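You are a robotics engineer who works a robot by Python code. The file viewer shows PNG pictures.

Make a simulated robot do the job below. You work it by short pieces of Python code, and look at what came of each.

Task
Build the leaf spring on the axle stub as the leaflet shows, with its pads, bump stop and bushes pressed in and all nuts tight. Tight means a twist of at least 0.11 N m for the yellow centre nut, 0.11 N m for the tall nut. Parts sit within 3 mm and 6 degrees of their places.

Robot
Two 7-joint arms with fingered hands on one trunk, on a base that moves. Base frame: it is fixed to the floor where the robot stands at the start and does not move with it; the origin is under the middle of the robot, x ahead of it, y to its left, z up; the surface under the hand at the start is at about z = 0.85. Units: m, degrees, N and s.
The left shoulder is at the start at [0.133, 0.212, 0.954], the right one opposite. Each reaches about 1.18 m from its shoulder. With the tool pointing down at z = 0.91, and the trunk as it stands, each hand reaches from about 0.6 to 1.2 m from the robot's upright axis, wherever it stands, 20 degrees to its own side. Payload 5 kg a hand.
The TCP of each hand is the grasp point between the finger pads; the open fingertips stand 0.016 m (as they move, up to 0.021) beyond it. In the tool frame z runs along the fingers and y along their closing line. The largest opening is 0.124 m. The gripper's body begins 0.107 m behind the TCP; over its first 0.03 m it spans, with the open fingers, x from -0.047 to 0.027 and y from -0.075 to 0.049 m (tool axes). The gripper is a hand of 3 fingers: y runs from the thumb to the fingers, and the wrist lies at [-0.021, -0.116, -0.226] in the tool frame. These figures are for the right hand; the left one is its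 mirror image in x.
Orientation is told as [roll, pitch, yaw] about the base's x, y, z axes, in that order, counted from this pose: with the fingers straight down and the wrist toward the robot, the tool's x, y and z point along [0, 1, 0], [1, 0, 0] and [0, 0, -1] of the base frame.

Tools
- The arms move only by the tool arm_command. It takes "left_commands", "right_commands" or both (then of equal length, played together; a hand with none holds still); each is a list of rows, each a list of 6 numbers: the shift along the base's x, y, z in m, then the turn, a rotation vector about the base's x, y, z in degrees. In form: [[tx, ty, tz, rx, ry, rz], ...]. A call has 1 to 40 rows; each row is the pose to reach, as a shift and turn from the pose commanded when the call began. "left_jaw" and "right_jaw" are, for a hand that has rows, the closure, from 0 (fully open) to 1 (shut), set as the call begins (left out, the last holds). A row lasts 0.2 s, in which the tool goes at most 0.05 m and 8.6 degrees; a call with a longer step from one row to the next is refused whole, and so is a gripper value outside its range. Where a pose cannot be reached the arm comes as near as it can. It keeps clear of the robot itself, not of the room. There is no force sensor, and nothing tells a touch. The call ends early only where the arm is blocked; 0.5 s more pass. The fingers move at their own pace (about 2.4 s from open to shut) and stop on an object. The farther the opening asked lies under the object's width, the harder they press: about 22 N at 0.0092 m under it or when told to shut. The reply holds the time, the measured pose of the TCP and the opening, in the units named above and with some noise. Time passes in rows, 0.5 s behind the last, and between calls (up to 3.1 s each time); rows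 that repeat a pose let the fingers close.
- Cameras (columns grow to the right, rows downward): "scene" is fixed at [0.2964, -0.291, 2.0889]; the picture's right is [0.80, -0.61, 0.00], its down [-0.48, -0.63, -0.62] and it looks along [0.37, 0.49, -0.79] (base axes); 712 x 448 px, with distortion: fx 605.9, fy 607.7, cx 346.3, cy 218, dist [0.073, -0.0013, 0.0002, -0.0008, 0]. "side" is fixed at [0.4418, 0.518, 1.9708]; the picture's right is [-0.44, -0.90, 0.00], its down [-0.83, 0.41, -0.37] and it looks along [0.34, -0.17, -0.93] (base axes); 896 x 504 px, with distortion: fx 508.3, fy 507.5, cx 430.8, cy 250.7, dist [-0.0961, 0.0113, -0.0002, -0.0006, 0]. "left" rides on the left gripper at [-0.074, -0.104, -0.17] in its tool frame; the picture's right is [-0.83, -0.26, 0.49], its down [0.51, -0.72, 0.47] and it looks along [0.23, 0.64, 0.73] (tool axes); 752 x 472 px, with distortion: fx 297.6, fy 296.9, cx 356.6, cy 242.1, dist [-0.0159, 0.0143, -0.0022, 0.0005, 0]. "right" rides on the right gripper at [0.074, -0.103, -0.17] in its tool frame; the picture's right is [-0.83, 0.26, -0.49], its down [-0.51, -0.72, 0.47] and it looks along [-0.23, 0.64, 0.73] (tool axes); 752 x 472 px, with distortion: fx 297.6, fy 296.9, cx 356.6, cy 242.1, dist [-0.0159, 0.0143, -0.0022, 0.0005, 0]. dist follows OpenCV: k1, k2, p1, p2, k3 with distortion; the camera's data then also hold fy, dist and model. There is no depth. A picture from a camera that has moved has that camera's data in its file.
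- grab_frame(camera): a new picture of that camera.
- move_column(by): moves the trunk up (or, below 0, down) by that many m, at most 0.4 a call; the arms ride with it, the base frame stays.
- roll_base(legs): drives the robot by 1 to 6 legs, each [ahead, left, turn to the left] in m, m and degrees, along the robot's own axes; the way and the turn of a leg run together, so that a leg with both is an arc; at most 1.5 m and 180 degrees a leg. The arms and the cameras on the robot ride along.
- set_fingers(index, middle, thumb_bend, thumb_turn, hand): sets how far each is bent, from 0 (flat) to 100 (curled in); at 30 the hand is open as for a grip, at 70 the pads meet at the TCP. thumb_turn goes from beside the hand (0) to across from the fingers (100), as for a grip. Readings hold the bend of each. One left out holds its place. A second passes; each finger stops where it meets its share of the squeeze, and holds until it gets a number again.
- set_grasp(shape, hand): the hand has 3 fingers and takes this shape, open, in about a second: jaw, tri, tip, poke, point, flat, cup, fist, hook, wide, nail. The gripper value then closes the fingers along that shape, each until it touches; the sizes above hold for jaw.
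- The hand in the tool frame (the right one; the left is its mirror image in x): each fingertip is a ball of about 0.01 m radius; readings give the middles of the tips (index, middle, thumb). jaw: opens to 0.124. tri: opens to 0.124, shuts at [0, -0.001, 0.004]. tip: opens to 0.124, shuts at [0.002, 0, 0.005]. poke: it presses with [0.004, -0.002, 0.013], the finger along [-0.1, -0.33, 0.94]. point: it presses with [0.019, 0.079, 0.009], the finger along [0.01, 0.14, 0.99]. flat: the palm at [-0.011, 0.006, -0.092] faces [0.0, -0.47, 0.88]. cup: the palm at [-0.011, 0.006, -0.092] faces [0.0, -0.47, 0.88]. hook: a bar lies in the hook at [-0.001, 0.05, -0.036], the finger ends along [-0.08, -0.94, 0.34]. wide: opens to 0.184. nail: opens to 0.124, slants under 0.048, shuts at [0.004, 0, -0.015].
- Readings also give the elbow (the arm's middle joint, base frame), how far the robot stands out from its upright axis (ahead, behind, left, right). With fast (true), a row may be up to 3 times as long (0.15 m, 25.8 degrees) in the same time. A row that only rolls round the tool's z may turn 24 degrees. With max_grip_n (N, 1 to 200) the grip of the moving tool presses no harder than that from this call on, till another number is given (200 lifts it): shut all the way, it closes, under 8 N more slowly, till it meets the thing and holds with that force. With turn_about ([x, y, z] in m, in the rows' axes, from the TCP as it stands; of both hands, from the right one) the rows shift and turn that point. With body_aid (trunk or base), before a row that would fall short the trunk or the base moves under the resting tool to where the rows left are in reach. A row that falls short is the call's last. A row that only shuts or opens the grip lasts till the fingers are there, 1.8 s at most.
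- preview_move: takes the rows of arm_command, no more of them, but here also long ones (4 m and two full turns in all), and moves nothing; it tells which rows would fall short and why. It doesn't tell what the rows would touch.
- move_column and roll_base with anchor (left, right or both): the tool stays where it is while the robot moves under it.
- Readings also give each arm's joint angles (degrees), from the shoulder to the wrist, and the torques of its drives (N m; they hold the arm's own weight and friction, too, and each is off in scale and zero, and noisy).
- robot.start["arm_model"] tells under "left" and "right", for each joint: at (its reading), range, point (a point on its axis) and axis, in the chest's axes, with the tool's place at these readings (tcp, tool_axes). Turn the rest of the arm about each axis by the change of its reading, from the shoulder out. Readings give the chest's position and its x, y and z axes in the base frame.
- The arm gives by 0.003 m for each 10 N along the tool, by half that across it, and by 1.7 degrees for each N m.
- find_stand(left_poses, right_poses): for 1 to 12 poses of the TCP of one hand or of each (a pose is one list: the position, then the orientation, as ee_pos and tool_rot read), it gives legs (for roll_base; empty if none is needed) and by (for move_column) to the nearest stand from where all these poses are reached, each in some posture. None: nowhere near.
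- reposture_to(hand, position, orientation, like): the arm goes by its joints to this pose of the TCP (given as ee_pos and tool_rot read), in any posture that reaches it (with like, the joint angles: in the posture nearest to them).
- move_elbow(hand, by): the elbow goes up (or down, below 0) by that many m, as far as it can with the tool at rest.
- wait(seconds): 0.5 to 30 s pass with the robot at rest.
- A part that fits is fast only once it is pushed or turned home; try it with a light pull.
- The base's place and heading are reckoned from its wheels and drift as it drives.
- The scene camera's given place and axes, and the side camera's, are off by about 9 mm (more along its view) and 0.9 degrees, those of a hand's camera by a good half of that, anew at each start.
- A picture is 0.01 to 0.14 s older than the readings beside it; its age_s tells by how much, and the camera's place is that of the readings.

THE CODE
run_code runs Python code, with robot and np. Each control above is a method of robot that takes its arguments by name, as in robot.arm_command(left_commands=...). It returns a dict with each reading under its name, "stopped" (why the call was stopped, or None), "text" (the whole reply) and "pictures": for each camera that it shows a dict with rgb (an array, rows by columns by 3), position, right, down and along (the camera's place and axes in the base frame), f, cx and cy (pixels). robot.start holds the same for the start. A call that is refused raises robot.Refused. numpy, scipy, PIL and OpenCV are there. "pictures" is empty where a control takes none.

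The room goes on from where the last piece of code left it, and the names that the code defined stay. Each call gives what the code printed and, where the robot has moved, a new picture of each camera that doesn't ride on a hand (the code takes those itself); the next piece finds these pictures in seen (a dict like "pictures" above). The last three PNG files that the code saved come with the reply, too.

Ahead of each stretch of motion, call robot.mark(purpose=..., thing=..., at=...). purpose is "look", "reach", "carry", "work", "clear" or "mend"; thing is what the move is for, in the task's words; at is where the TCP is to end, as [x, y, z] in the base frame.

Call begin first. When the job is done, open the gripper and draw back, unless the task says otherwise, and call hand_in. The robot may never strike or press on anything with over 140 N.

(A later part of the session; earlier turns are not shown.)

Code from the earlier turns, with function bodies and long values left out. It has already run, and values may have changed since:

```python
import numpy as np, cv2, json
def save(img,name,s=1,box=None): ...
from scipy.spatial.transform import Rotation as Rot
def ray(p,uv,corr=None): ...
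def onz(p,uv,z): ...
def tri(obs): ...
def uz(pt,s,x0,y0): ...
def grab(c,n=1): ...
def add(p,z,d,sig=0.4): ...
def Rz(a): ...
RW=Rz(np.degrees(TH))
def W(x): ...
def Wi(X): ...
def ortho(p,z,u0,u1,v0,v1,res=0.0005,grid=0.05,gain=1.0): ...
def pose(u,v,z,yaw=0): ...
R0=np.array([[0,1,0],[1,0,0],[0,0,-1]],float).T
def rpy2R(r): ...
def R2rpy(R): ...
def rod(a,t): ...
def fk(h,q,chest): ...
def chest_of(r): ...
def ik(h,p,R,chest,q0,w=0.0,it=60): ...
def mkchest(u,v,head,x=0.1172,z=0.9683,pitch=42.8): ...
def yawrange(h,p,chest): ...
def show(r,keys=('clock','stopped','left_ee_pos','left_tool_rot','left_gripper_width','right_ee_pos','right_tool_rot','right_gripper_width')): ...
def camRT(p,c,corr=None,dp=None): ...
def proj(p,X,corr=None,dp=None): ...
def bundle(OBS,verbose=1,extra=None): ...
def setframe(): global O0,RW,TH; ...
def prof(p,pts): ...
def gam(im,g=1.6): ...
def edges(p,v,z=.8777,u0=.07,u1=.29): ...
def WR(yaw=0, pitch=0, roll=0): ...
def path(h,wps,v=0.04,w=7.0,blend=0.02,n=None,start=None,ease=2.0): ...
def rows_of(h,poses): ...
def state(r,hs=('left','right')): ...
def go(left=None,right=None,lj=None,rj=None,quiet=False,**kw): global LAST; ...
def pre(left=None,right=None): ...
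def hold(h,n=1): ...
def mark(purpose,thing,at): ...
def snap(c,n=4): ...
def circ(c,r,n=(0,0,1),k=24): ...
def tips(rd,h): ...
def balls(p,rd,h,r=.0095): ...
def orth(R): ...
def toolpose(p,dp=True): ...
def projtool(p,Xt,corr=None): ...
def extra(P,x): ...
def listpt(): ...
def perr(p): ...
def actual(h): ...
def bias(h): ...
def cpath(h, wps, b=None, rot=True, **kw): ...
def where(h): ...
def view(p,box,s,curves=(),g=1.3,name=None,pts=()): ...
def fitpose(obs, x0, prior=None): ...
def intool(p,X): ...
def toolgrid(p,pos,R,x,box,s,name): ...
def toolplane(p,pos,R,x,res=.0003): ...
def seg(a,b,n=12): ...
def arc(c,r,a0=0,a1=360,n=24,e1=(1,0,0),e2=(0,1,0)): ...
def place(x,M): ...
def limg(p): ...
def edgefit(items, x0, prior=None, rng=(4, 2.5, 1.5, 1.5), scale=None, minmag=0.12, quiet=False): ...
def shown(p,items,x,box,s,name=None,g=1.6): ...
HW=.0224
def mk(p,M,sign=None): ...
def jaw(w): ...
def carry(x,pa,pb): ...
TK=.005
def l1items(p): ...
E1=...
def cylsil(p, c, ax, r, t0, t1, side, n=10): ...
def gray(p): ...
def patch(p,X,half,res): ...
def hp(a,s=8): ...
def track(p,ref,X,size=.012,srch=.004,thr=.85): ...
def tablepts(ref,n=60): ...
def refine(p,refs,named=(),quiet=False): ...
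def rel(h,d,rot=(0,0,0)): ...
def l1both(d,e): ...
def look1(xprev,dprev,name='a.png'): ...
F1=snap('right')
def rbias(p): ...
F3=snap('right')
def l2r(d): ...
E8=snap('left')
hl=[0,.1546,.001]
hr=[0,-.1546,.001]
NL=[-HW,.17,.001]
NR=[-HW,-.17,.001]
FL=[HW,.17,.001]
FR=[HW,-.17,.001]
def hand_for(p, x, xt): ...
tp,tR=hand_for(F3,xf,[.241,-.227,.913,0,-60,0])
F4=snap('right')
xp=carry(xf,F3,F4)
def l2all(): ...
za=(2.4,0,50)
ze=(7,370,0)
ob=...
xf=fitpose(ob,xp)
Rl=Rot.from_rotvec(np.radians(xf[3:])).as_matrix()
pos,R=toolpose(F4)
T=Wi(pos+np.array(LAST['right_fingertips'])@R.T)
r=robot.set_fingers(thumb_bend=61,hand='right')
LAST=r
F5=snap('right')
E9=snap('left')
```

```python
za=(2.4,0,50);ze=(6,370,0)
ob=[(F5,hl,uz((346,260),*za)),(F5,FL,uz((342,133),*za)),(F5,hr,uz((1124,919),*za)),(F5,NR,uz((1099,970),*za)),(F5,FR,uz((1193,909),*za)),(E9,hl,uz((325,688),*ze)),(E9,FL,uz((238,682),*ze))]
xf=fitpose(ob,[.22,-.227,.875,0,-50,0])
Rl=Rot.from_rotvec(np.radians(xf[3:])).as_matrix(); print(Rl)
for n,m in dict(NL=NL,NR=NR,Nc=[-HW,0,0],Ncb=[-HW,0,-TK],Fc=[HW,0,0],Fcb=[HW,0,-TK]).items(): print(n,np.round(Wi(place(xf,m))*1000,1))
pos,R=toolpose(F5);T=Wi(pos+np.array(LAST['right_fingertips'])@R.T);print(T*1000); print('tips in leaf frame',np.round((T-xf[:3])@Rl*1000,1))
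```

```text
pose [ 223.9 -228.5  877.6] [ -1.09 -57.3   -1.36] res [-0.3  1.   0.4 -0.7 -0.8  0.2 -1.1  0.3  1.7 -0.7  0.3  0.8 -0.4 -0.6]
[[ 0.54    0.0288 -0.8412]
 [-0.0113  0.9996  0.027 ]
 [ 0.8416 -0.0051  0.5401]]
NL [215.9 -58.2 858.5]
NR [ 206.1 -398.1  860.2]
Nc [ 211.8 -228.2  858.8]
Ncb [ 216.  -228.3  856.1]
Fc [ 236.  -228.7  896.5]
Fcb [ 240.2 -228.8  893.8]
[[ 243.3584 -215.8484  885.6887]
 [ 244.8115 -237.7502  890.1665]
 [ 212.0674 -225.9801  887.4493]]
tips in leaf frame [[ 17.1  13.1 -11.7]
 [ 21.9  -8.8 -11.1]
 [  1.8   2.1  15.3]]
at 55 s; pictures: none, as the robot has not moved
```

```python
r=go(right=cpath('right',[([.2335,-.2245,.8905],WR(-1,0,0))],b=rbias(F5),n=6),quiet=True); where('right'); print(r['right_joint torques'],r['right_fingertips'],r['right_gripper_width'],r['right_bend'])
r=go(right=hold('right',1),rj=1.0,quiet=True); where('right'); print(r['right_joint torques'],r['right_fingertips'],r['right_gripper_width'],r['right_bend'])
F6=snap('right'); refine(F6,[F3,F4],['pad1','r1','ph3','ph4']);E9=snap('left');refine(E9,[E1],['uNL'])
view(F6,(0,50,600,472),2.4,[place(xf,m) for m in l2all()],name='a.png',g=1.8); view(E9,(370,0,520,140),6,[place(xf,m) for m in l2all()]+balls(E9,LAST,'right'),g=1.8,name='b.png');
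```

```text
right true [ 234.2 -225.3  890.6] rpy [-0.16  0.17 -0.99] off cmd [-1.1 -1.7  0.2]
[37.72, 3.78, 22.36, -4.23, -0.85, 0.21, -0.34] [[0.0081, 0.0099, 0.0027], [-0.0143, 0.0096, 0.0027], [0.0007, -0.0214, 0.0018]] 0.0166 [70.0, 70.0, 61.0, 100.0]
right true [ 234.2 -225.2  890.5] rpy [-0.2   0.15 -0.97] off cmd [-1.1 -1.5  0.1]
[38.83, 3.58, 22.28, -3.6, -1.07, 0.24, -0.44] [[0.0081, 0.016, 0.0061], [-0.0166, 0.0146, 0.0053], [-0.0008, -0.0157, 0.004]] 0.0071 [66.0, 67.0, 67.0, 100.0]
right refined n 22 dp [ 0.2 -0.8  0.1] [-0.04  0.01  0.09] med res 0.1
left refined n 39 dp [ 0.6 -0.5 -0.5] [ 0.04  0.02 -0.09] med res 0.1
at 57 s; pictures: scene, side, a.png, b.png
```

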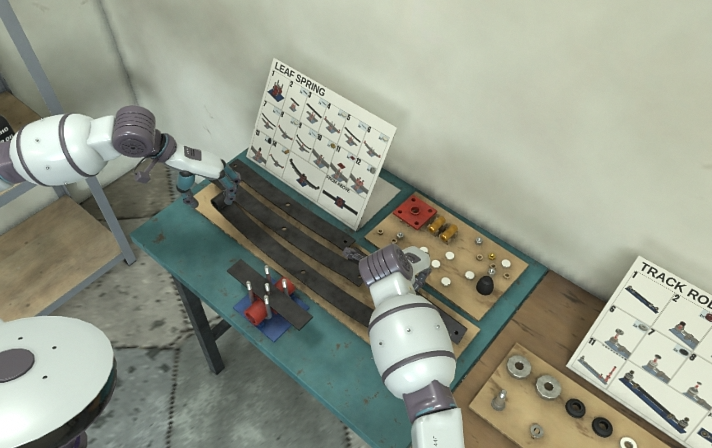

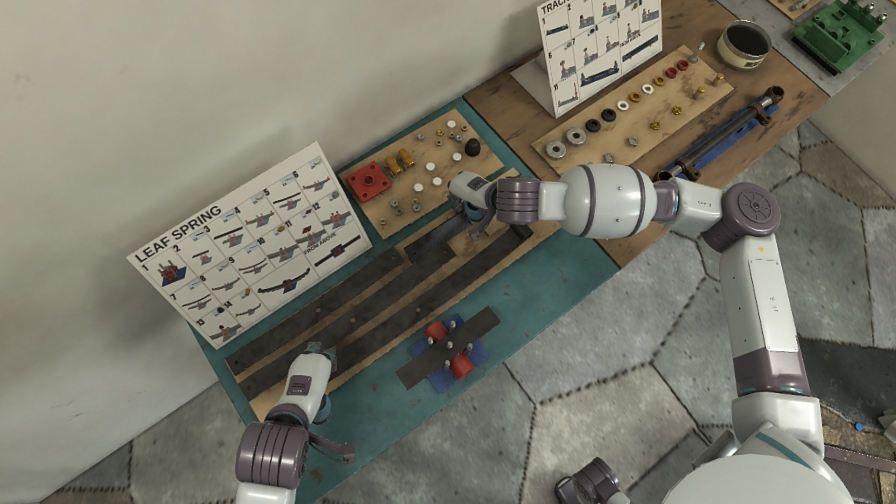

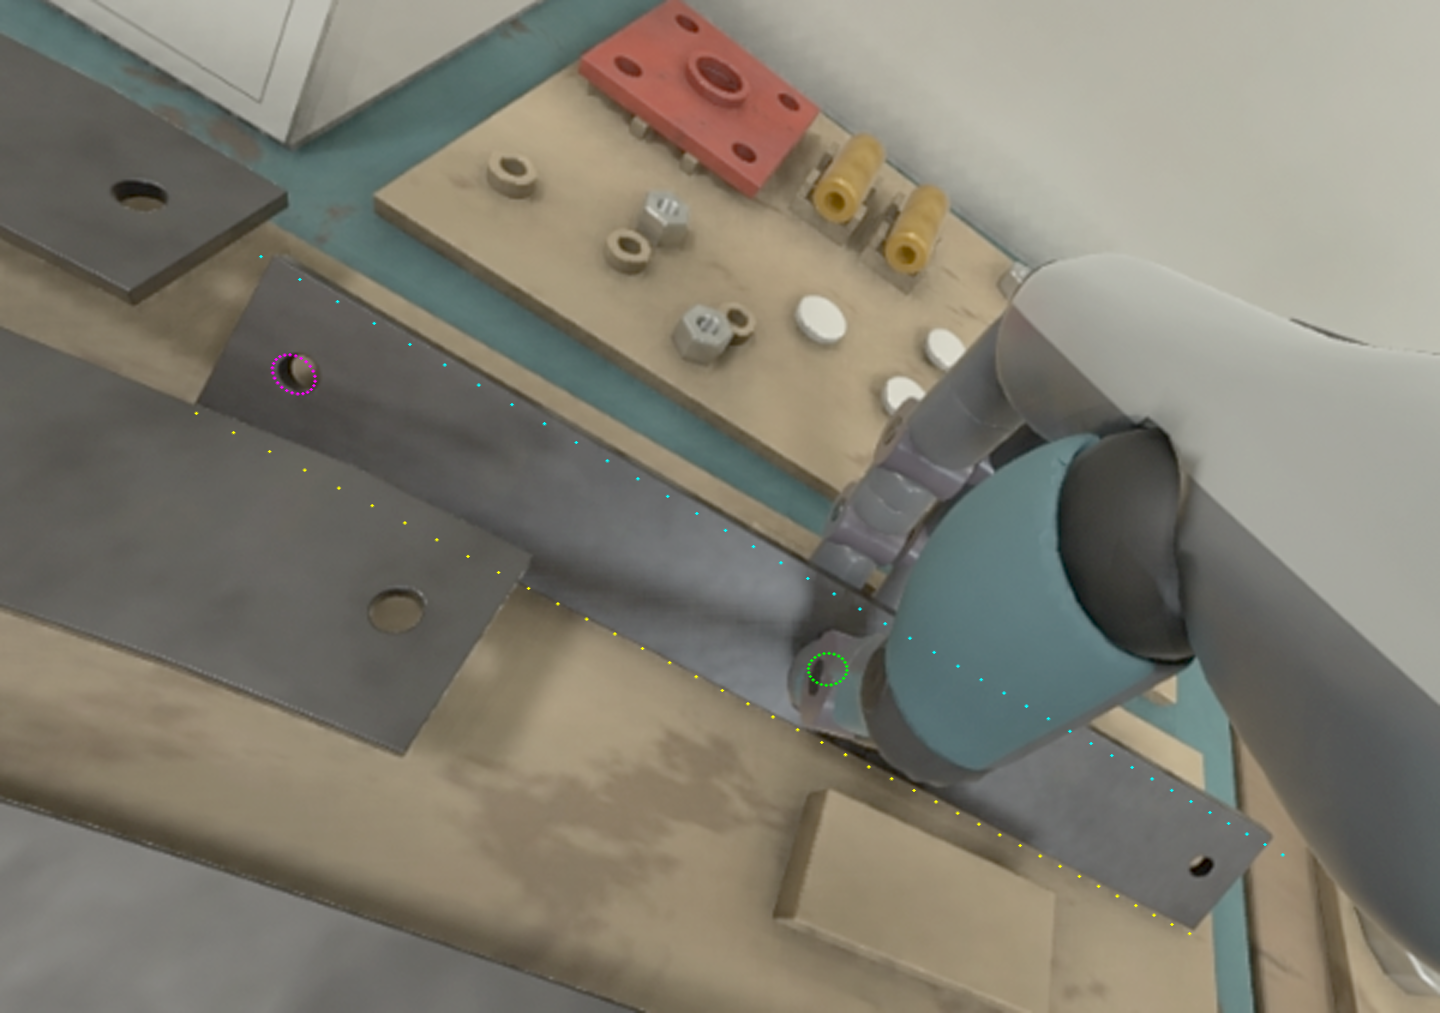

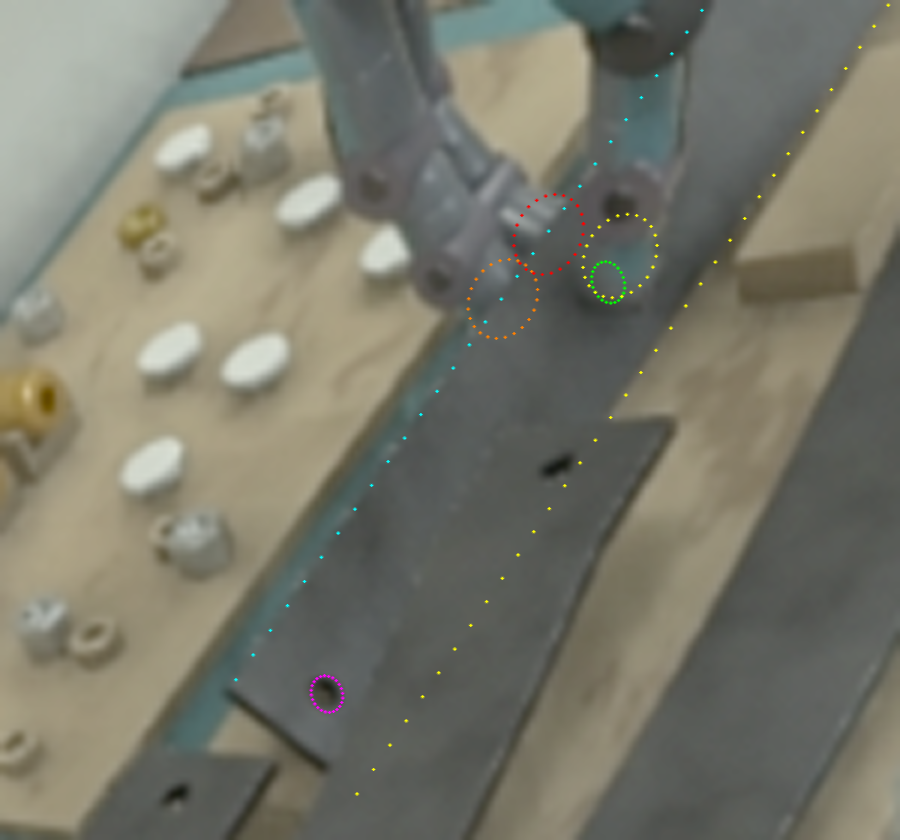

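```python
ob=[(F6,hl,uz((299,371),*za)),(F6,FL,uz((272,256),*za)),(F6,hr,uz((1201,866),*za)),(F6,NR,uz((1195,928),*za)),(F6,FR,uz((1272,836),*za)),(E9,hl,uz((326,693),*ze)),(E9,FL,uz((229,690),*ze))]
xf=fitpose(ob,xf)
def rep(p):
    Rl=Rot.from_rotvec(np.radians(xf[3:])).as_matrix()
    for n,m in dict(NL=NL,NR=NR,Nc=[-HW,0,0],Ncb=[-HW,0,-TK],Fc=[HW,0,0],Fcb=[HW,0,-TK]).items(): print(n,np.round(Wi(place(xf,m))*1000,1),end=' ')
    pos,R=toolpose(p);T=Wi(pos+np.array(p['rd']['right_fingertips'])@R.T);print();print(np.round(T*1000,1)); print('tips in leaf frame',np.round((T-xf[:3])@Rl*1000,1)); print('block edge in leaf frame',(np.array([.228,-.227,.8703])-xf[:3])@Rl*1000)
rep(F6)
```

```text
pose [ 226.3 -228.5  876.9] [ -0.85 -49.49  -0.95] res [-0.7  0.7  0.6 -0.3  0.2 -0.1 -1.   0.3  0.8 -0.4 -0.4  0.5 -0.2 -0.5]
NL [214.5 -58.3 859.5] NR [ 207.5 -398.2  861.6] Nc [ 211.7 -228.3  859.9] Ncb [ 215.5 -228.4  856.7] Fc [ 240.8 -228.7  894. ] Fcb [ 244.6 -228.8  890.7] 
[[ 250.7 -218.1  884.4]
 [ 248.9 -242.8  885.3]
 [ 218.8 -226.5  886.6]]
tips in leaf frame [[ 21.4  10.8 -13.5]
 [ 21.2 -13.9 -12. ]
 [  2.5   1.7  12. ]]
block edge in leaf frame [-3.945  1.545 -5.573]
at 57 s; pictures: none, as the robot has not moved
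```

```python
r=go(right=cpath('right',[([.224,-.2255,.8915],WR(-.5)),([.224,-.2255,.911],WR(0))],b=rbias(F6),v=.004,blend=.003),quiet=True); where('right'); print(r['right_joint torques'],r['right_fingertips'],r['right_gripper_width'],r['right_bend'])
F7=snap('right'); refine(F7,[F6],['pad1','r1','ph3','ph4']);E9=snap('left');refine(E9,[E1],['uNL'])
xp=np.array([.222,-.2285,.896,0,-88,0])
view(F7,(0,50,600,472),2.4,[place(xp,m) for m in l2all()],name='a.png',g=1.8); view(E9,(370,0,520,140),6,[place(xp,m) for m in l2all()]+balls(E9,LAST,'right'),g=1.8,name='b.png');
```

```text
right true [ 222.2 -224.5  912.5] rpy [ 0.12 -0.07 -0.54] off cmd [-2.6 -1.3  1.7]
[42.15, 2.18, 25.61, -4.51, -1.35, 0.79, -0.33] [[0.0089, 0.0095, 0.0042], [-0.0159, 0.0096, 0.0053], [0.0003, -0.0108, 0.0028]] 0.0024 [70.0, 70.0, 69.0, 100.0]
right refined n 16 dp [ 0.9 -0.1 -0.2] [-0.01 -0.    0.1 ] med res 0.11
left refined n 38 dp [ 0.6 -0.5 -0.6] [ 0.03  0.01 -0.09] med res 0.08
at 59 s; pictures: scene, side, a.png, b.png
```

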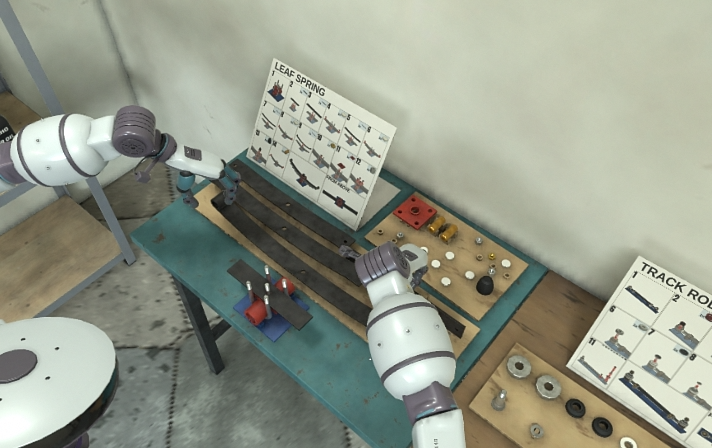

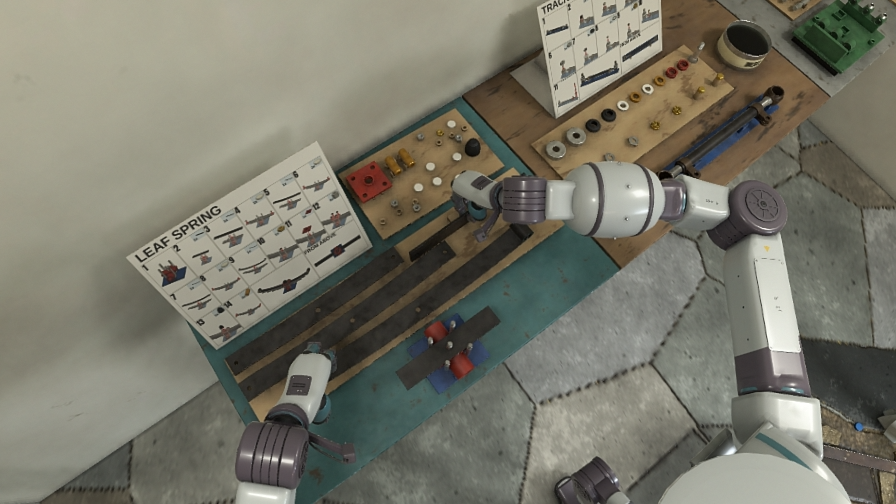

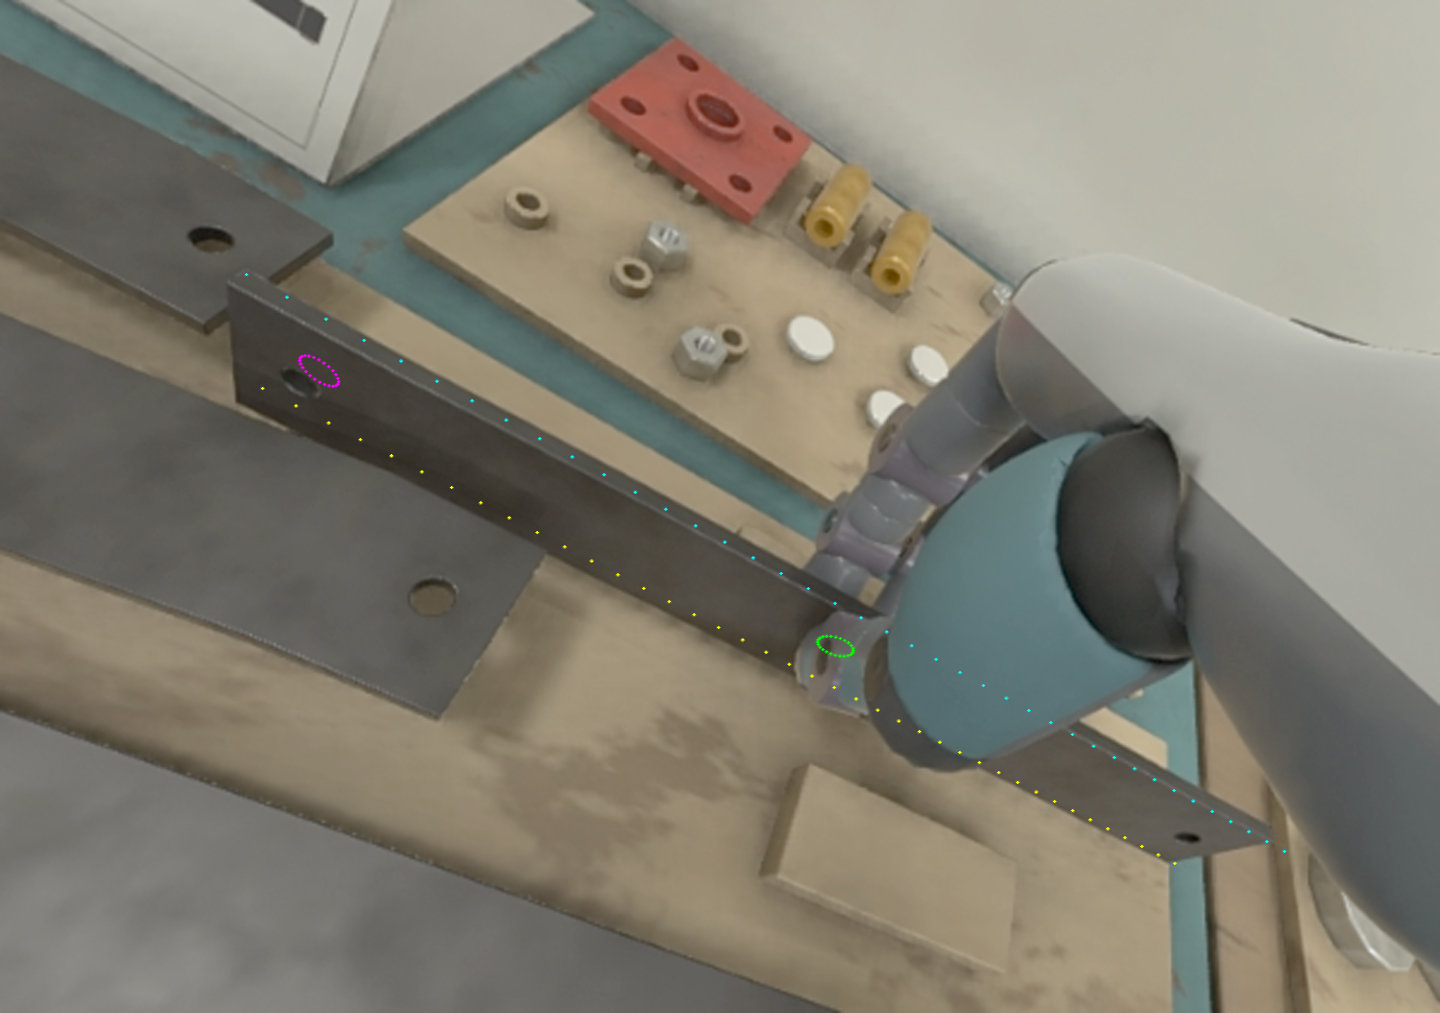

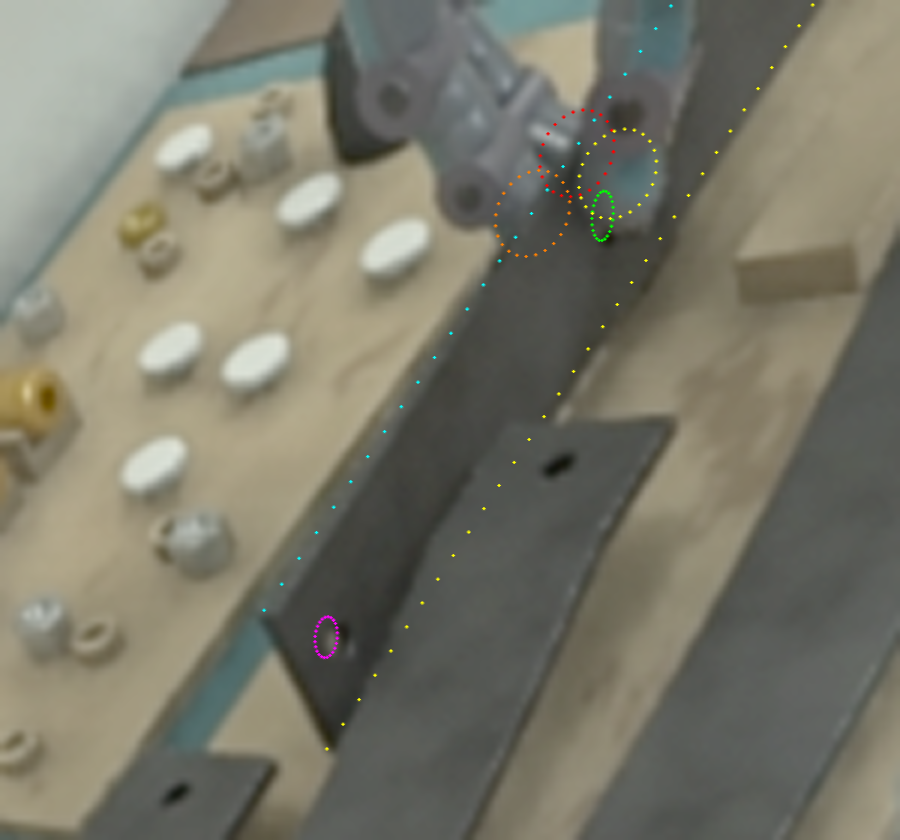

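```python
ob=[(F7,hl,uz((302,382),*za)),(F7,FL,uz((229,283),*za)),(F7,NL,uz((237,402),*za)),(F7,hr,uz((1187,838),*za)),(F7,NR,uz((1169,861),*za)),(E9,hl,uz((340,641),*ze)),(E9,FL,uz((279,618),*ze)),(E9,NL,uz((338,745),*ze))]
xf=fitpose(ob,xp); rep(F7)
```

```text
pose [ 220.2 -227.6  894.7] [  1.13 -84.73   0.62] res [-0.4 -0.  -0.2 -0.2  0.8  0.   0.5 -0.3 -0.6  0.3  0.1 -0.2 -0.6 -0.9  1.2  1.2]
NL [213.8 -57.6 873.6] NR [ 220.4 -397.5  871.3] Nc [ 218.1 -227.5  872.4] Ncb [ 223.1 -227.4  871.9] Fc [ 222.2 -227.7  917. ] Fcb [ 227.2 -227.6  916.5] 
[[ 232.8 -215.7  908.1]
 [ 232.7 -240.5  906.9]
 [ 212.4 -224.1  909.4]]
tips in leaf frame [[ 14.5  11.8 -11.6]
 [ 13.4 -13.  -11.1]
 [ 14.    3.8   9. ]]
block edge in leaf frame [-23.5479   0.3242 -10.0333]
at 59 s; pictures: none, as the robot has not moved
```

```python
Rt=Rot.from_euler('y',-66,degrees=True).as_matrix(); ct=np.array([.2315,-.227,.8700])-Rt@np.array([-HW,0,-TK])
tp,tR=hand_for(F7,xf,[*ct,0,-66,0]); print(tp)
p0=Wi(toolpose(F7)[0])
r=go(right=cpath('right',[(p0+[0,0,.003],None),(tp+[0,0,.004],tR),(tp,tR)],b=rbias(F7),v=.005,w=3,blend=.003),quiet=True); where('right'); print(r['right_joint torques'],r['right_fingertips'],r['right_gripper_width'],r['right_bend'])
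F8=snap('right'); refine(F8,[F7],['pad1','r1','ph3','ph4']);E9=snap('left');refine(E9,[E1],['uNL'])
xp=carry(xf,F7,F8);print(xp)
view(F8,(0,0,600,472),2.2,[place(xp,m) for m in l2all()],name='a.png',g=1.8); view(E9,(370,0,520,140),6,[place(xp,m) for m in l2all()]+balls(E9,LAST,'right'),g=1.8,name='b.png');
```

```text
[ 0.2446 -0.2238  0.9081]
right true [ 244.7 -223.6  910. ] rpy [-0.54 18.28 -1.31] off cmd [-1.5 -1.1  3.4]
[44.69, 2.11, 22.69, -4.09, -0.59, 0.51, -0.34] [[0.0095, 0.0093, 0.0049], [-0.0149, 0.0098, 0.0041], [0.0004, -0.0111, 0.0025]] 0.0028 [70.0, 70.0, 69.0, 100.0]
right refined n 10 dp [ 0.4 -0.3 -0.3] [-0.03  0.03  0.06] med res 0.16
left refined n 32 dp [ 0.7 -0.4 -0.6] [ 0.03  0.   -0.09] med res 0.09
[  0.2366  -0.2272   0.8941   0.3697 -66.3355   0.15  ]
at 62 s; pictures: scene, side, a.png, b.png
```

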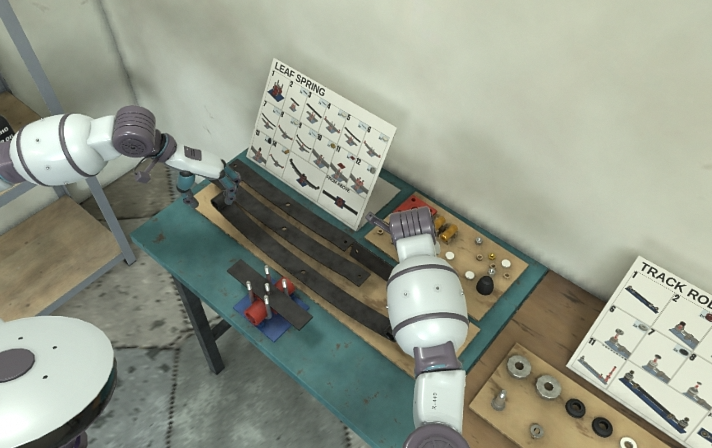

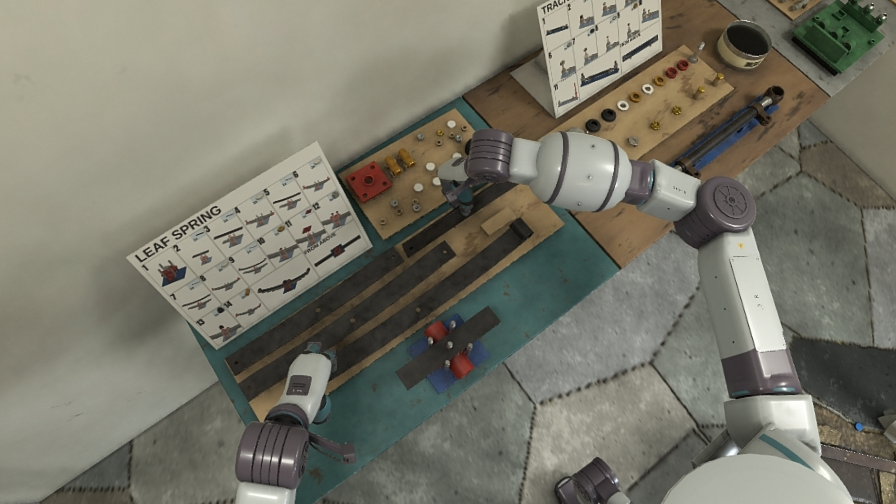

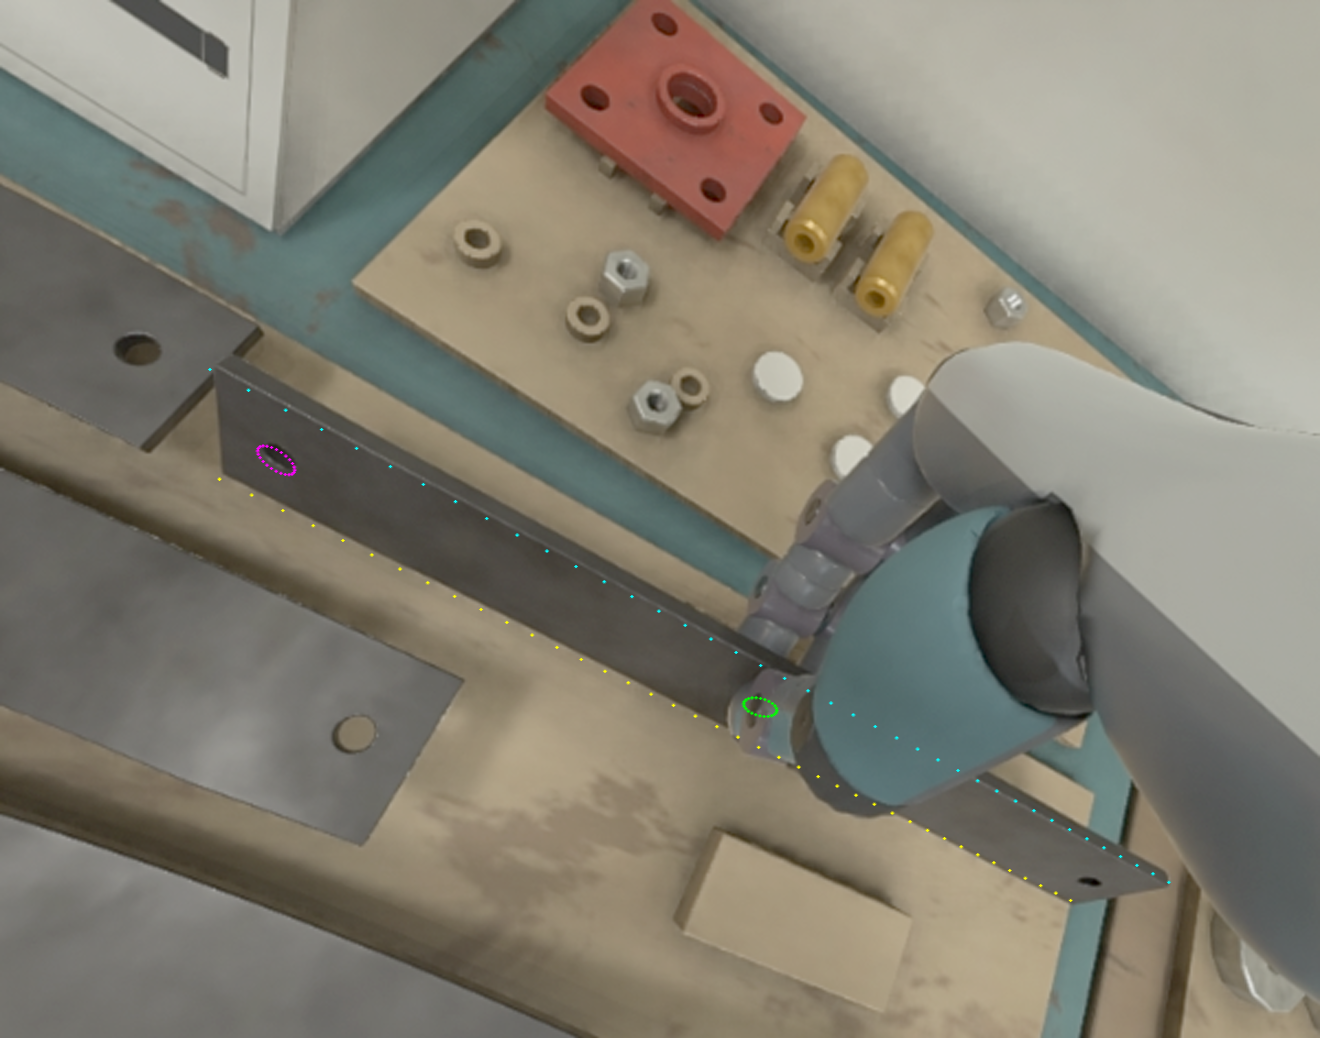

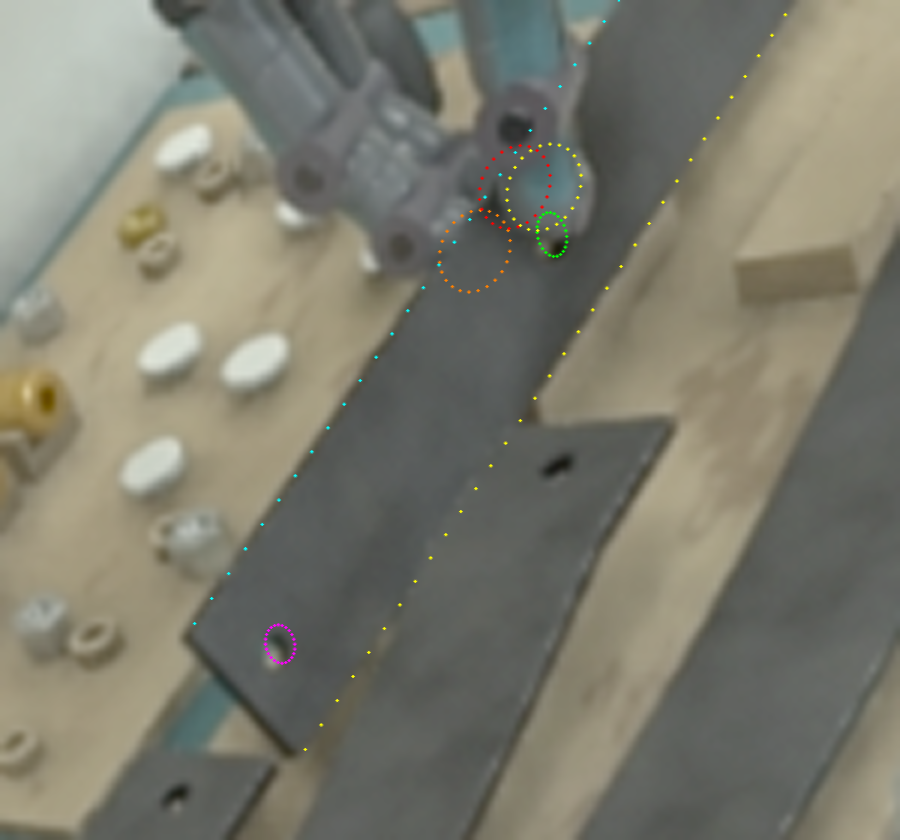

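```python
za=(2.2,0,0)
ob=[(F8,hl,uz((278,456),*za)),(F8,FL,uz((215,368),*za)),(F8,NL,uz((222,473),*za)),(F8,hr,uz((1090,881),*za)),(F8,NR,uz((1073,901),*za)),(E9,hl,uz((275,651),*ze)),(E9,FL,uz((192,633),*ze)),(E9,NL,uz((299,751),*ze))]
xf=fitpose(ob,xp); rep(F8)
b=rbias(F8); b=(np.array([b[0][0],b[0][1],.0015]),b[1])
r=go(right=cpath('right',[([.2415,-.2235,.8988],WR(-.5,9))],b=b,n=4,ease=1),rj=jaw(.028),quiet=True); where('right'); print(r['right_joint torques'],r['right_fingertips'],r['right_gripper_width'])
F9=snap('right'); refine(F9,[F7,F8],['pad1','r1','ph3','ph4']);E9=snap('left');refine(E9,[E1],['uNL'])
Rt=Rot.from_euler('y',-42,degrees=True).as_matrix(); xp=np.r_[np.array([.2325,-.227,.8703])-Rt@np.array([-HW,0,-TK]),0,-42,0]
view(F9,(0,0,600,472),2,[place(xp,m) for m in l2all()],name='a.png',g=1.8); view(E9,(370,0,520,140),5,[place(xp,m) for m in l2all()]+balls(E9,LAST,'right'),g=1.8,name='b.png');
```

```text
pose [ 236.9 -226.6  894. ] [ -0.34 -66.69   0.11] res [ 0.4  0.2 -0.8 -1.   0.8  0.8  0.3 -0.6 -0.6  0.6  0.2 -0.2 -0.2 -0.5  0.3  0.6]
NL [227.4 -56.7 872.9] NR [ 226.8 -396.7  874.8] Nc [ 228.  -226.7  873.4] Ncb [ 232.6 -226.7  871.4] Fc [ 245.8 -226.5  914.6] Fcb [ 250.4 -226.5  912.6] 
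[[ 252.5 -214.7  902.1]
 [ 252.7 -239.1  902.9]
 [ 233.7 -223.4  910.9]]
tips in leaf frame [[ 13.7  11.9 -11. ]
 [ 14.4 -12.5 -11.1]
 [ 14.3   3.1   9.6]]
block edge in leaf frame [-25.2874  -0.3005  -1.2085]
right true [ 241.  -223.8  898.8] rpy [-0.19  9.37 -0.56] off cmd [-1.7 -1.8  1.5]
[41.83, 2.65, 23.59, -3.46, -0.8, 0.36, -0.41] [[0.0098, 0.0288, 0.0033], [-0.0155, 0.0288, 0.0046], [0.0006, -0.0236, 0.0031]] 0.0333
right refined n 32 dp [ 0.7 -0.9 -0.5] [-0.04 -0.02 -0.03] med res 0.13
left refined n 34 dp [-0.6  0.1 -0.7] [0.05 0.01 0.04] med res 0.12
at 64 s; pictures: scene, side, a.png, b.png
```

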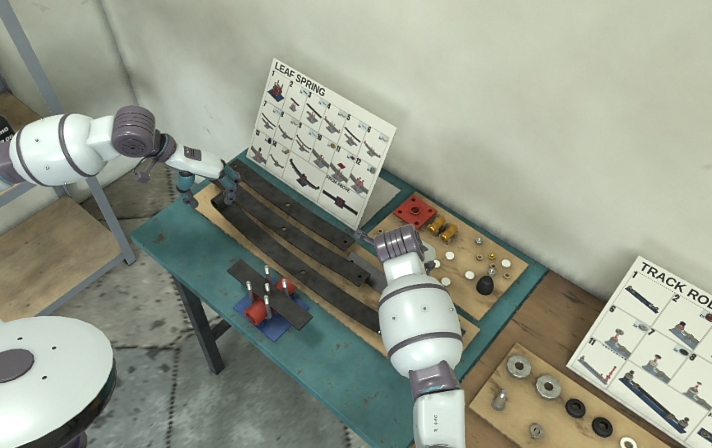

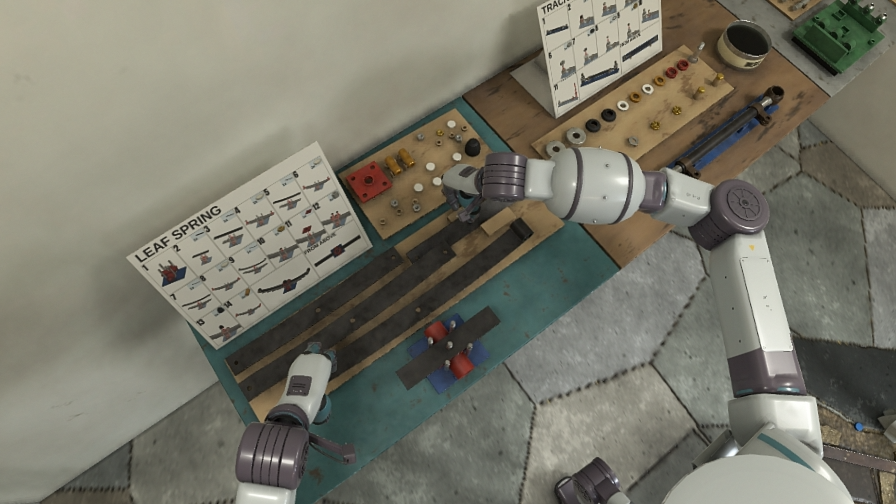

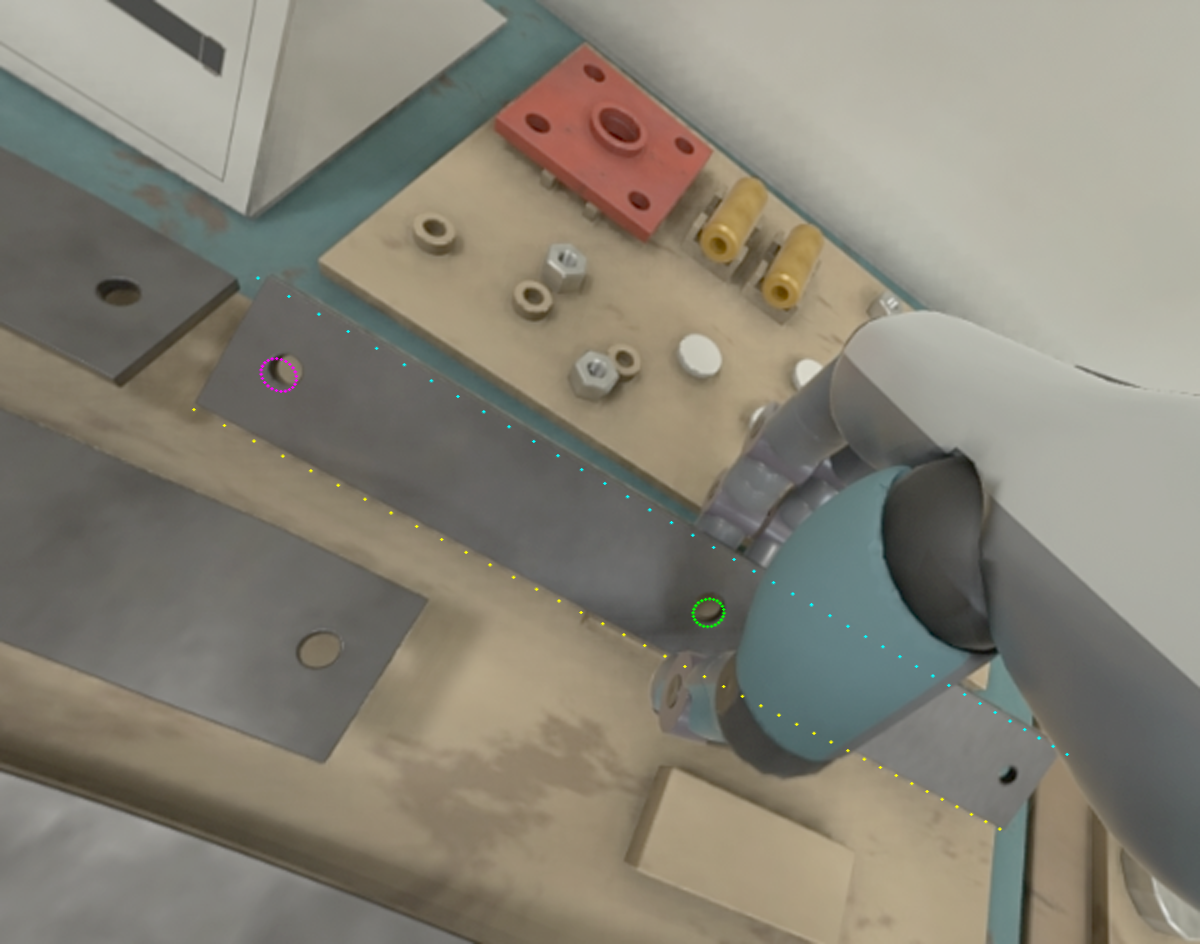

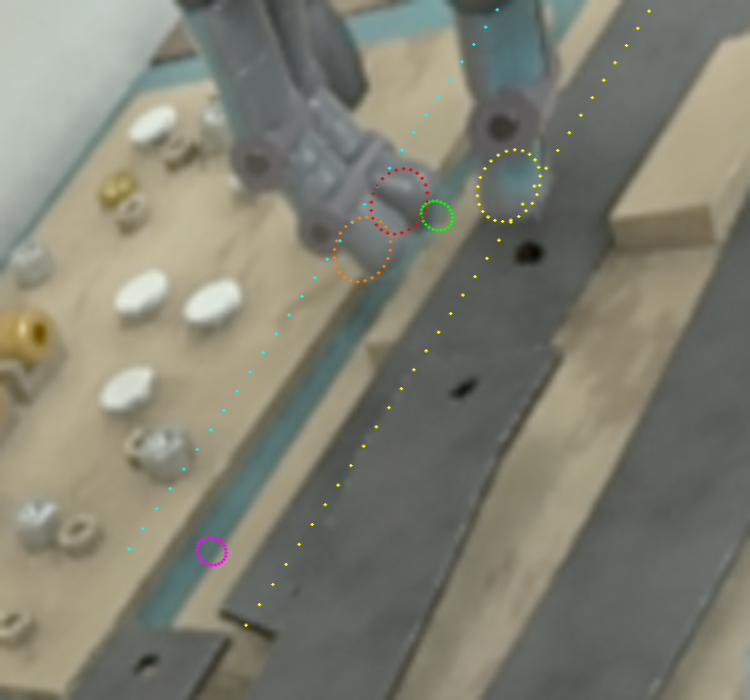

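```python
F10=snap('right'); refine(F10,[F7,F8],['pad1','r1','ph3','ph4']);E9=snap('left');refine(E9,[E1],['uNL']);S2=grab('side',6)
view(F10,(0,50,600,472),2.4,name='a.png',g=1.8); view(E9,(370,0,520,140),6,g=1.8,name='b.png');view(S2,(380,140,560,280),6,name='c.png',g=1.8);
```

```text
right refined n 20 dp [ 2.1 -0.1  0.8] [ 0.03 -0.07  0.02] med res 0.14
left refined n 33 dp [-0.6  0.1 -0.7] [0.05 0.   0.04] med res 0.1
at 64 s; pictures: a.png, b.png, c.png
```

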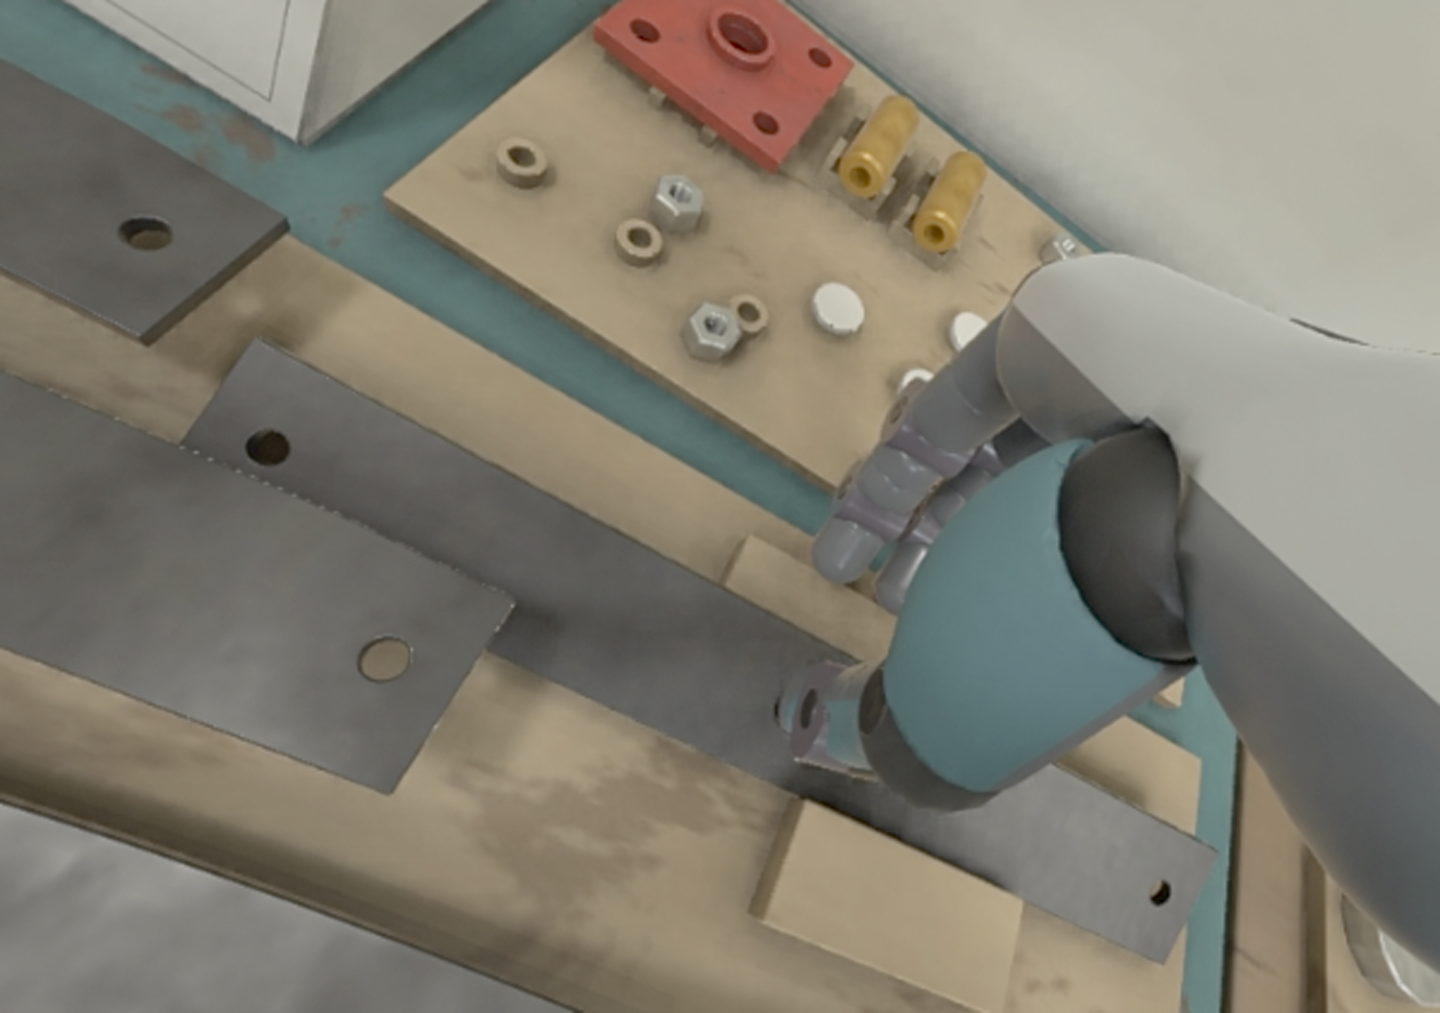

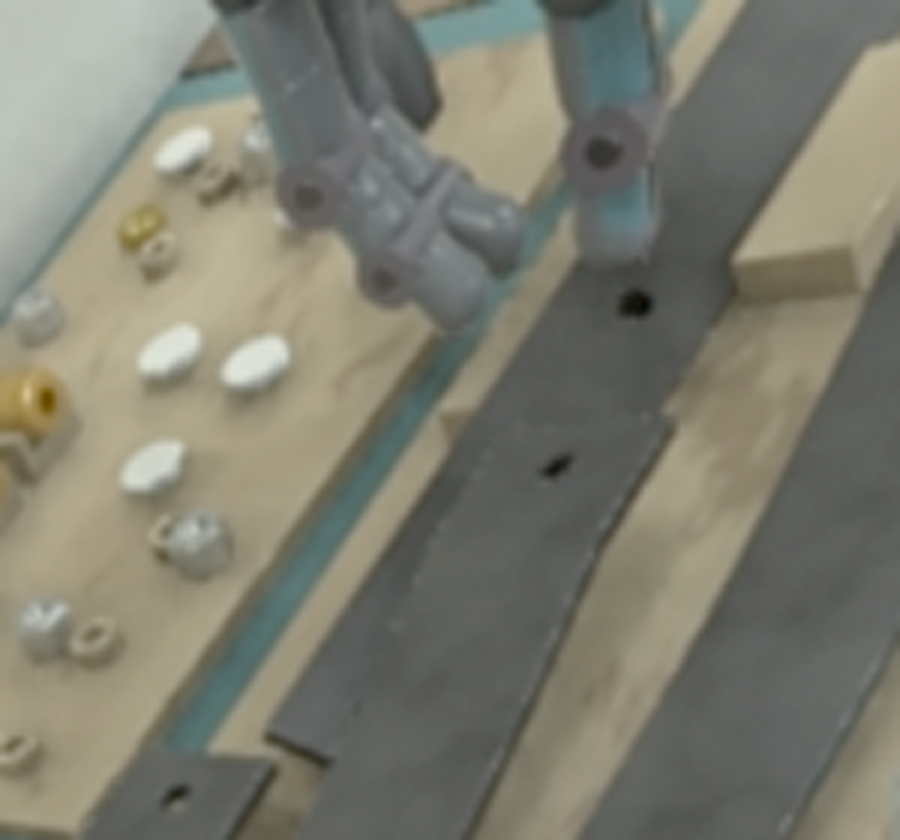

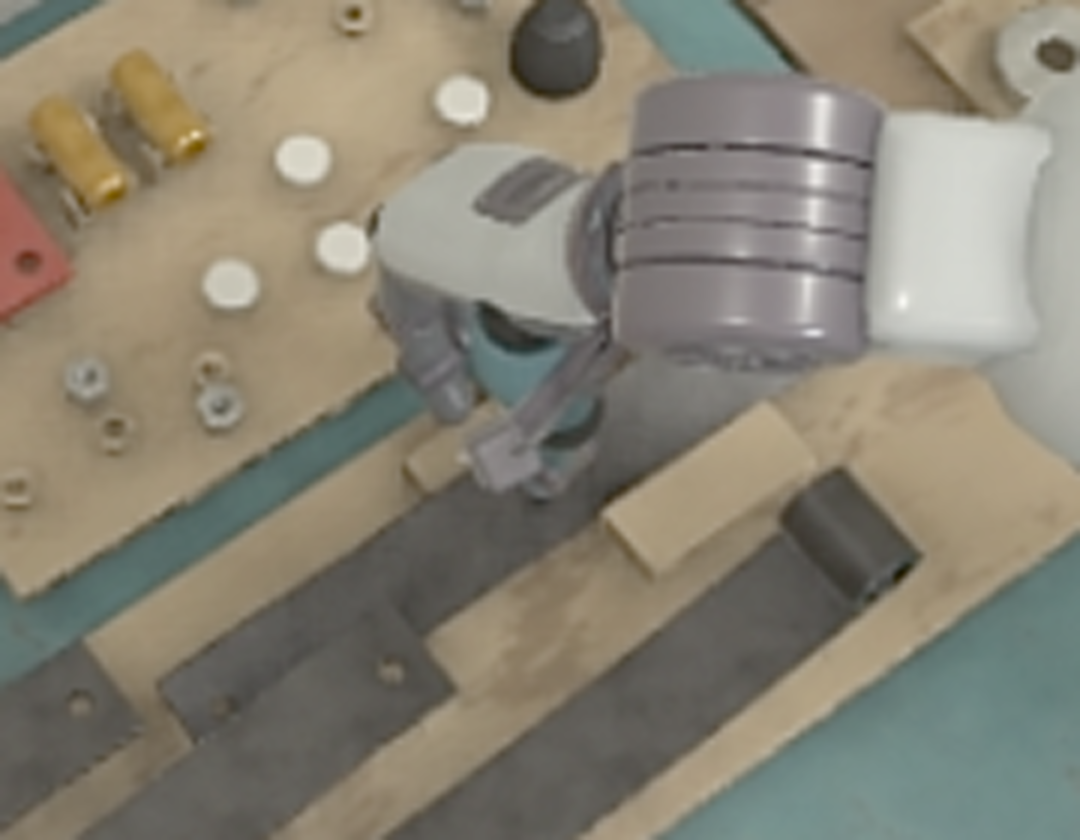

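```python
za=(2.4,0,50);zs=(6,380,140)
ob=[(F10,hl,uz((268,447),*za)),(F10,FL,uz((257,340),*za)),(F10,hr,uz((1160,892),*za)),(F10,NR,uz((1163,964),*za)),(F10,FR,uz((1214,851),*za)),(E9,[0,0,0],uz((635,303),*ze)),(E9,FL,uz((271,733),*ze)),(S2,hl,uz((226,708),*zs)),(S2,FL,uz((160,682),*zs))]
xf=fitpose(ob,[.213,-.227,.868,0,-23,0]); rep(F10)
print('L1 block',[np.round(Wi(onz(F10,uz(q,*za),.8703))*1000,1) for q in [(804,800),(764,921),(1022,901)]],'L2 block',np.round(Wi(onz(F10,uz((750,536),*za),.8703))*1000,1))
print(Wi(tri([(F10,uz((804,800),*za)),(E9,uz((733,262),*ze)),(S2,uz((606,514),*zs))])))
```

```text
pose [ 217.2 -227.9  870.6] [ -0.06 -24.15   0.2 ] res [-0.2  0.9  0.2 -0.  -0.5 -0.1 -0.2  0.6  0.7 -0.6 -0.3  0.4 -1.2 -0.5 -0.6 -0.2 -0.4 -0.3]
NL [195.8 -58.  862.1] NR [ 196.9 -398.   862.7] Nc [ 196.7 -228.   861.5] Ncb [ 198.8 -228.   856.9] Fc [ 237.6 -227.8  879.8] Fcb [ 239.7 -227.8  875.2] 
[[ 268.8 -214.8  892. ]
 [ 268.3 -240.1  890.8]
 [ 217.  -223.5  900.7]]
tips in leaf frame [[ 55.8  12.9  -1.6]
 [ 54.9 -12.4  -2.6]
 [ 12.2   4.3  27.5]]
block edge in leaf frame [ 9.7347  0.8549 -4.7402]
L1 block [array([ 195.8, -242. ,  870.3]), array([ 164.1, -243.1,  870.3]), array([ 195.8, -325.9,  870.3])] L2 block [ 260.1 -192.7  870.3]
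[ 0.1953 -0.2428  0.8691]
at 64 s; pictures: none, as the robot has not moved
```

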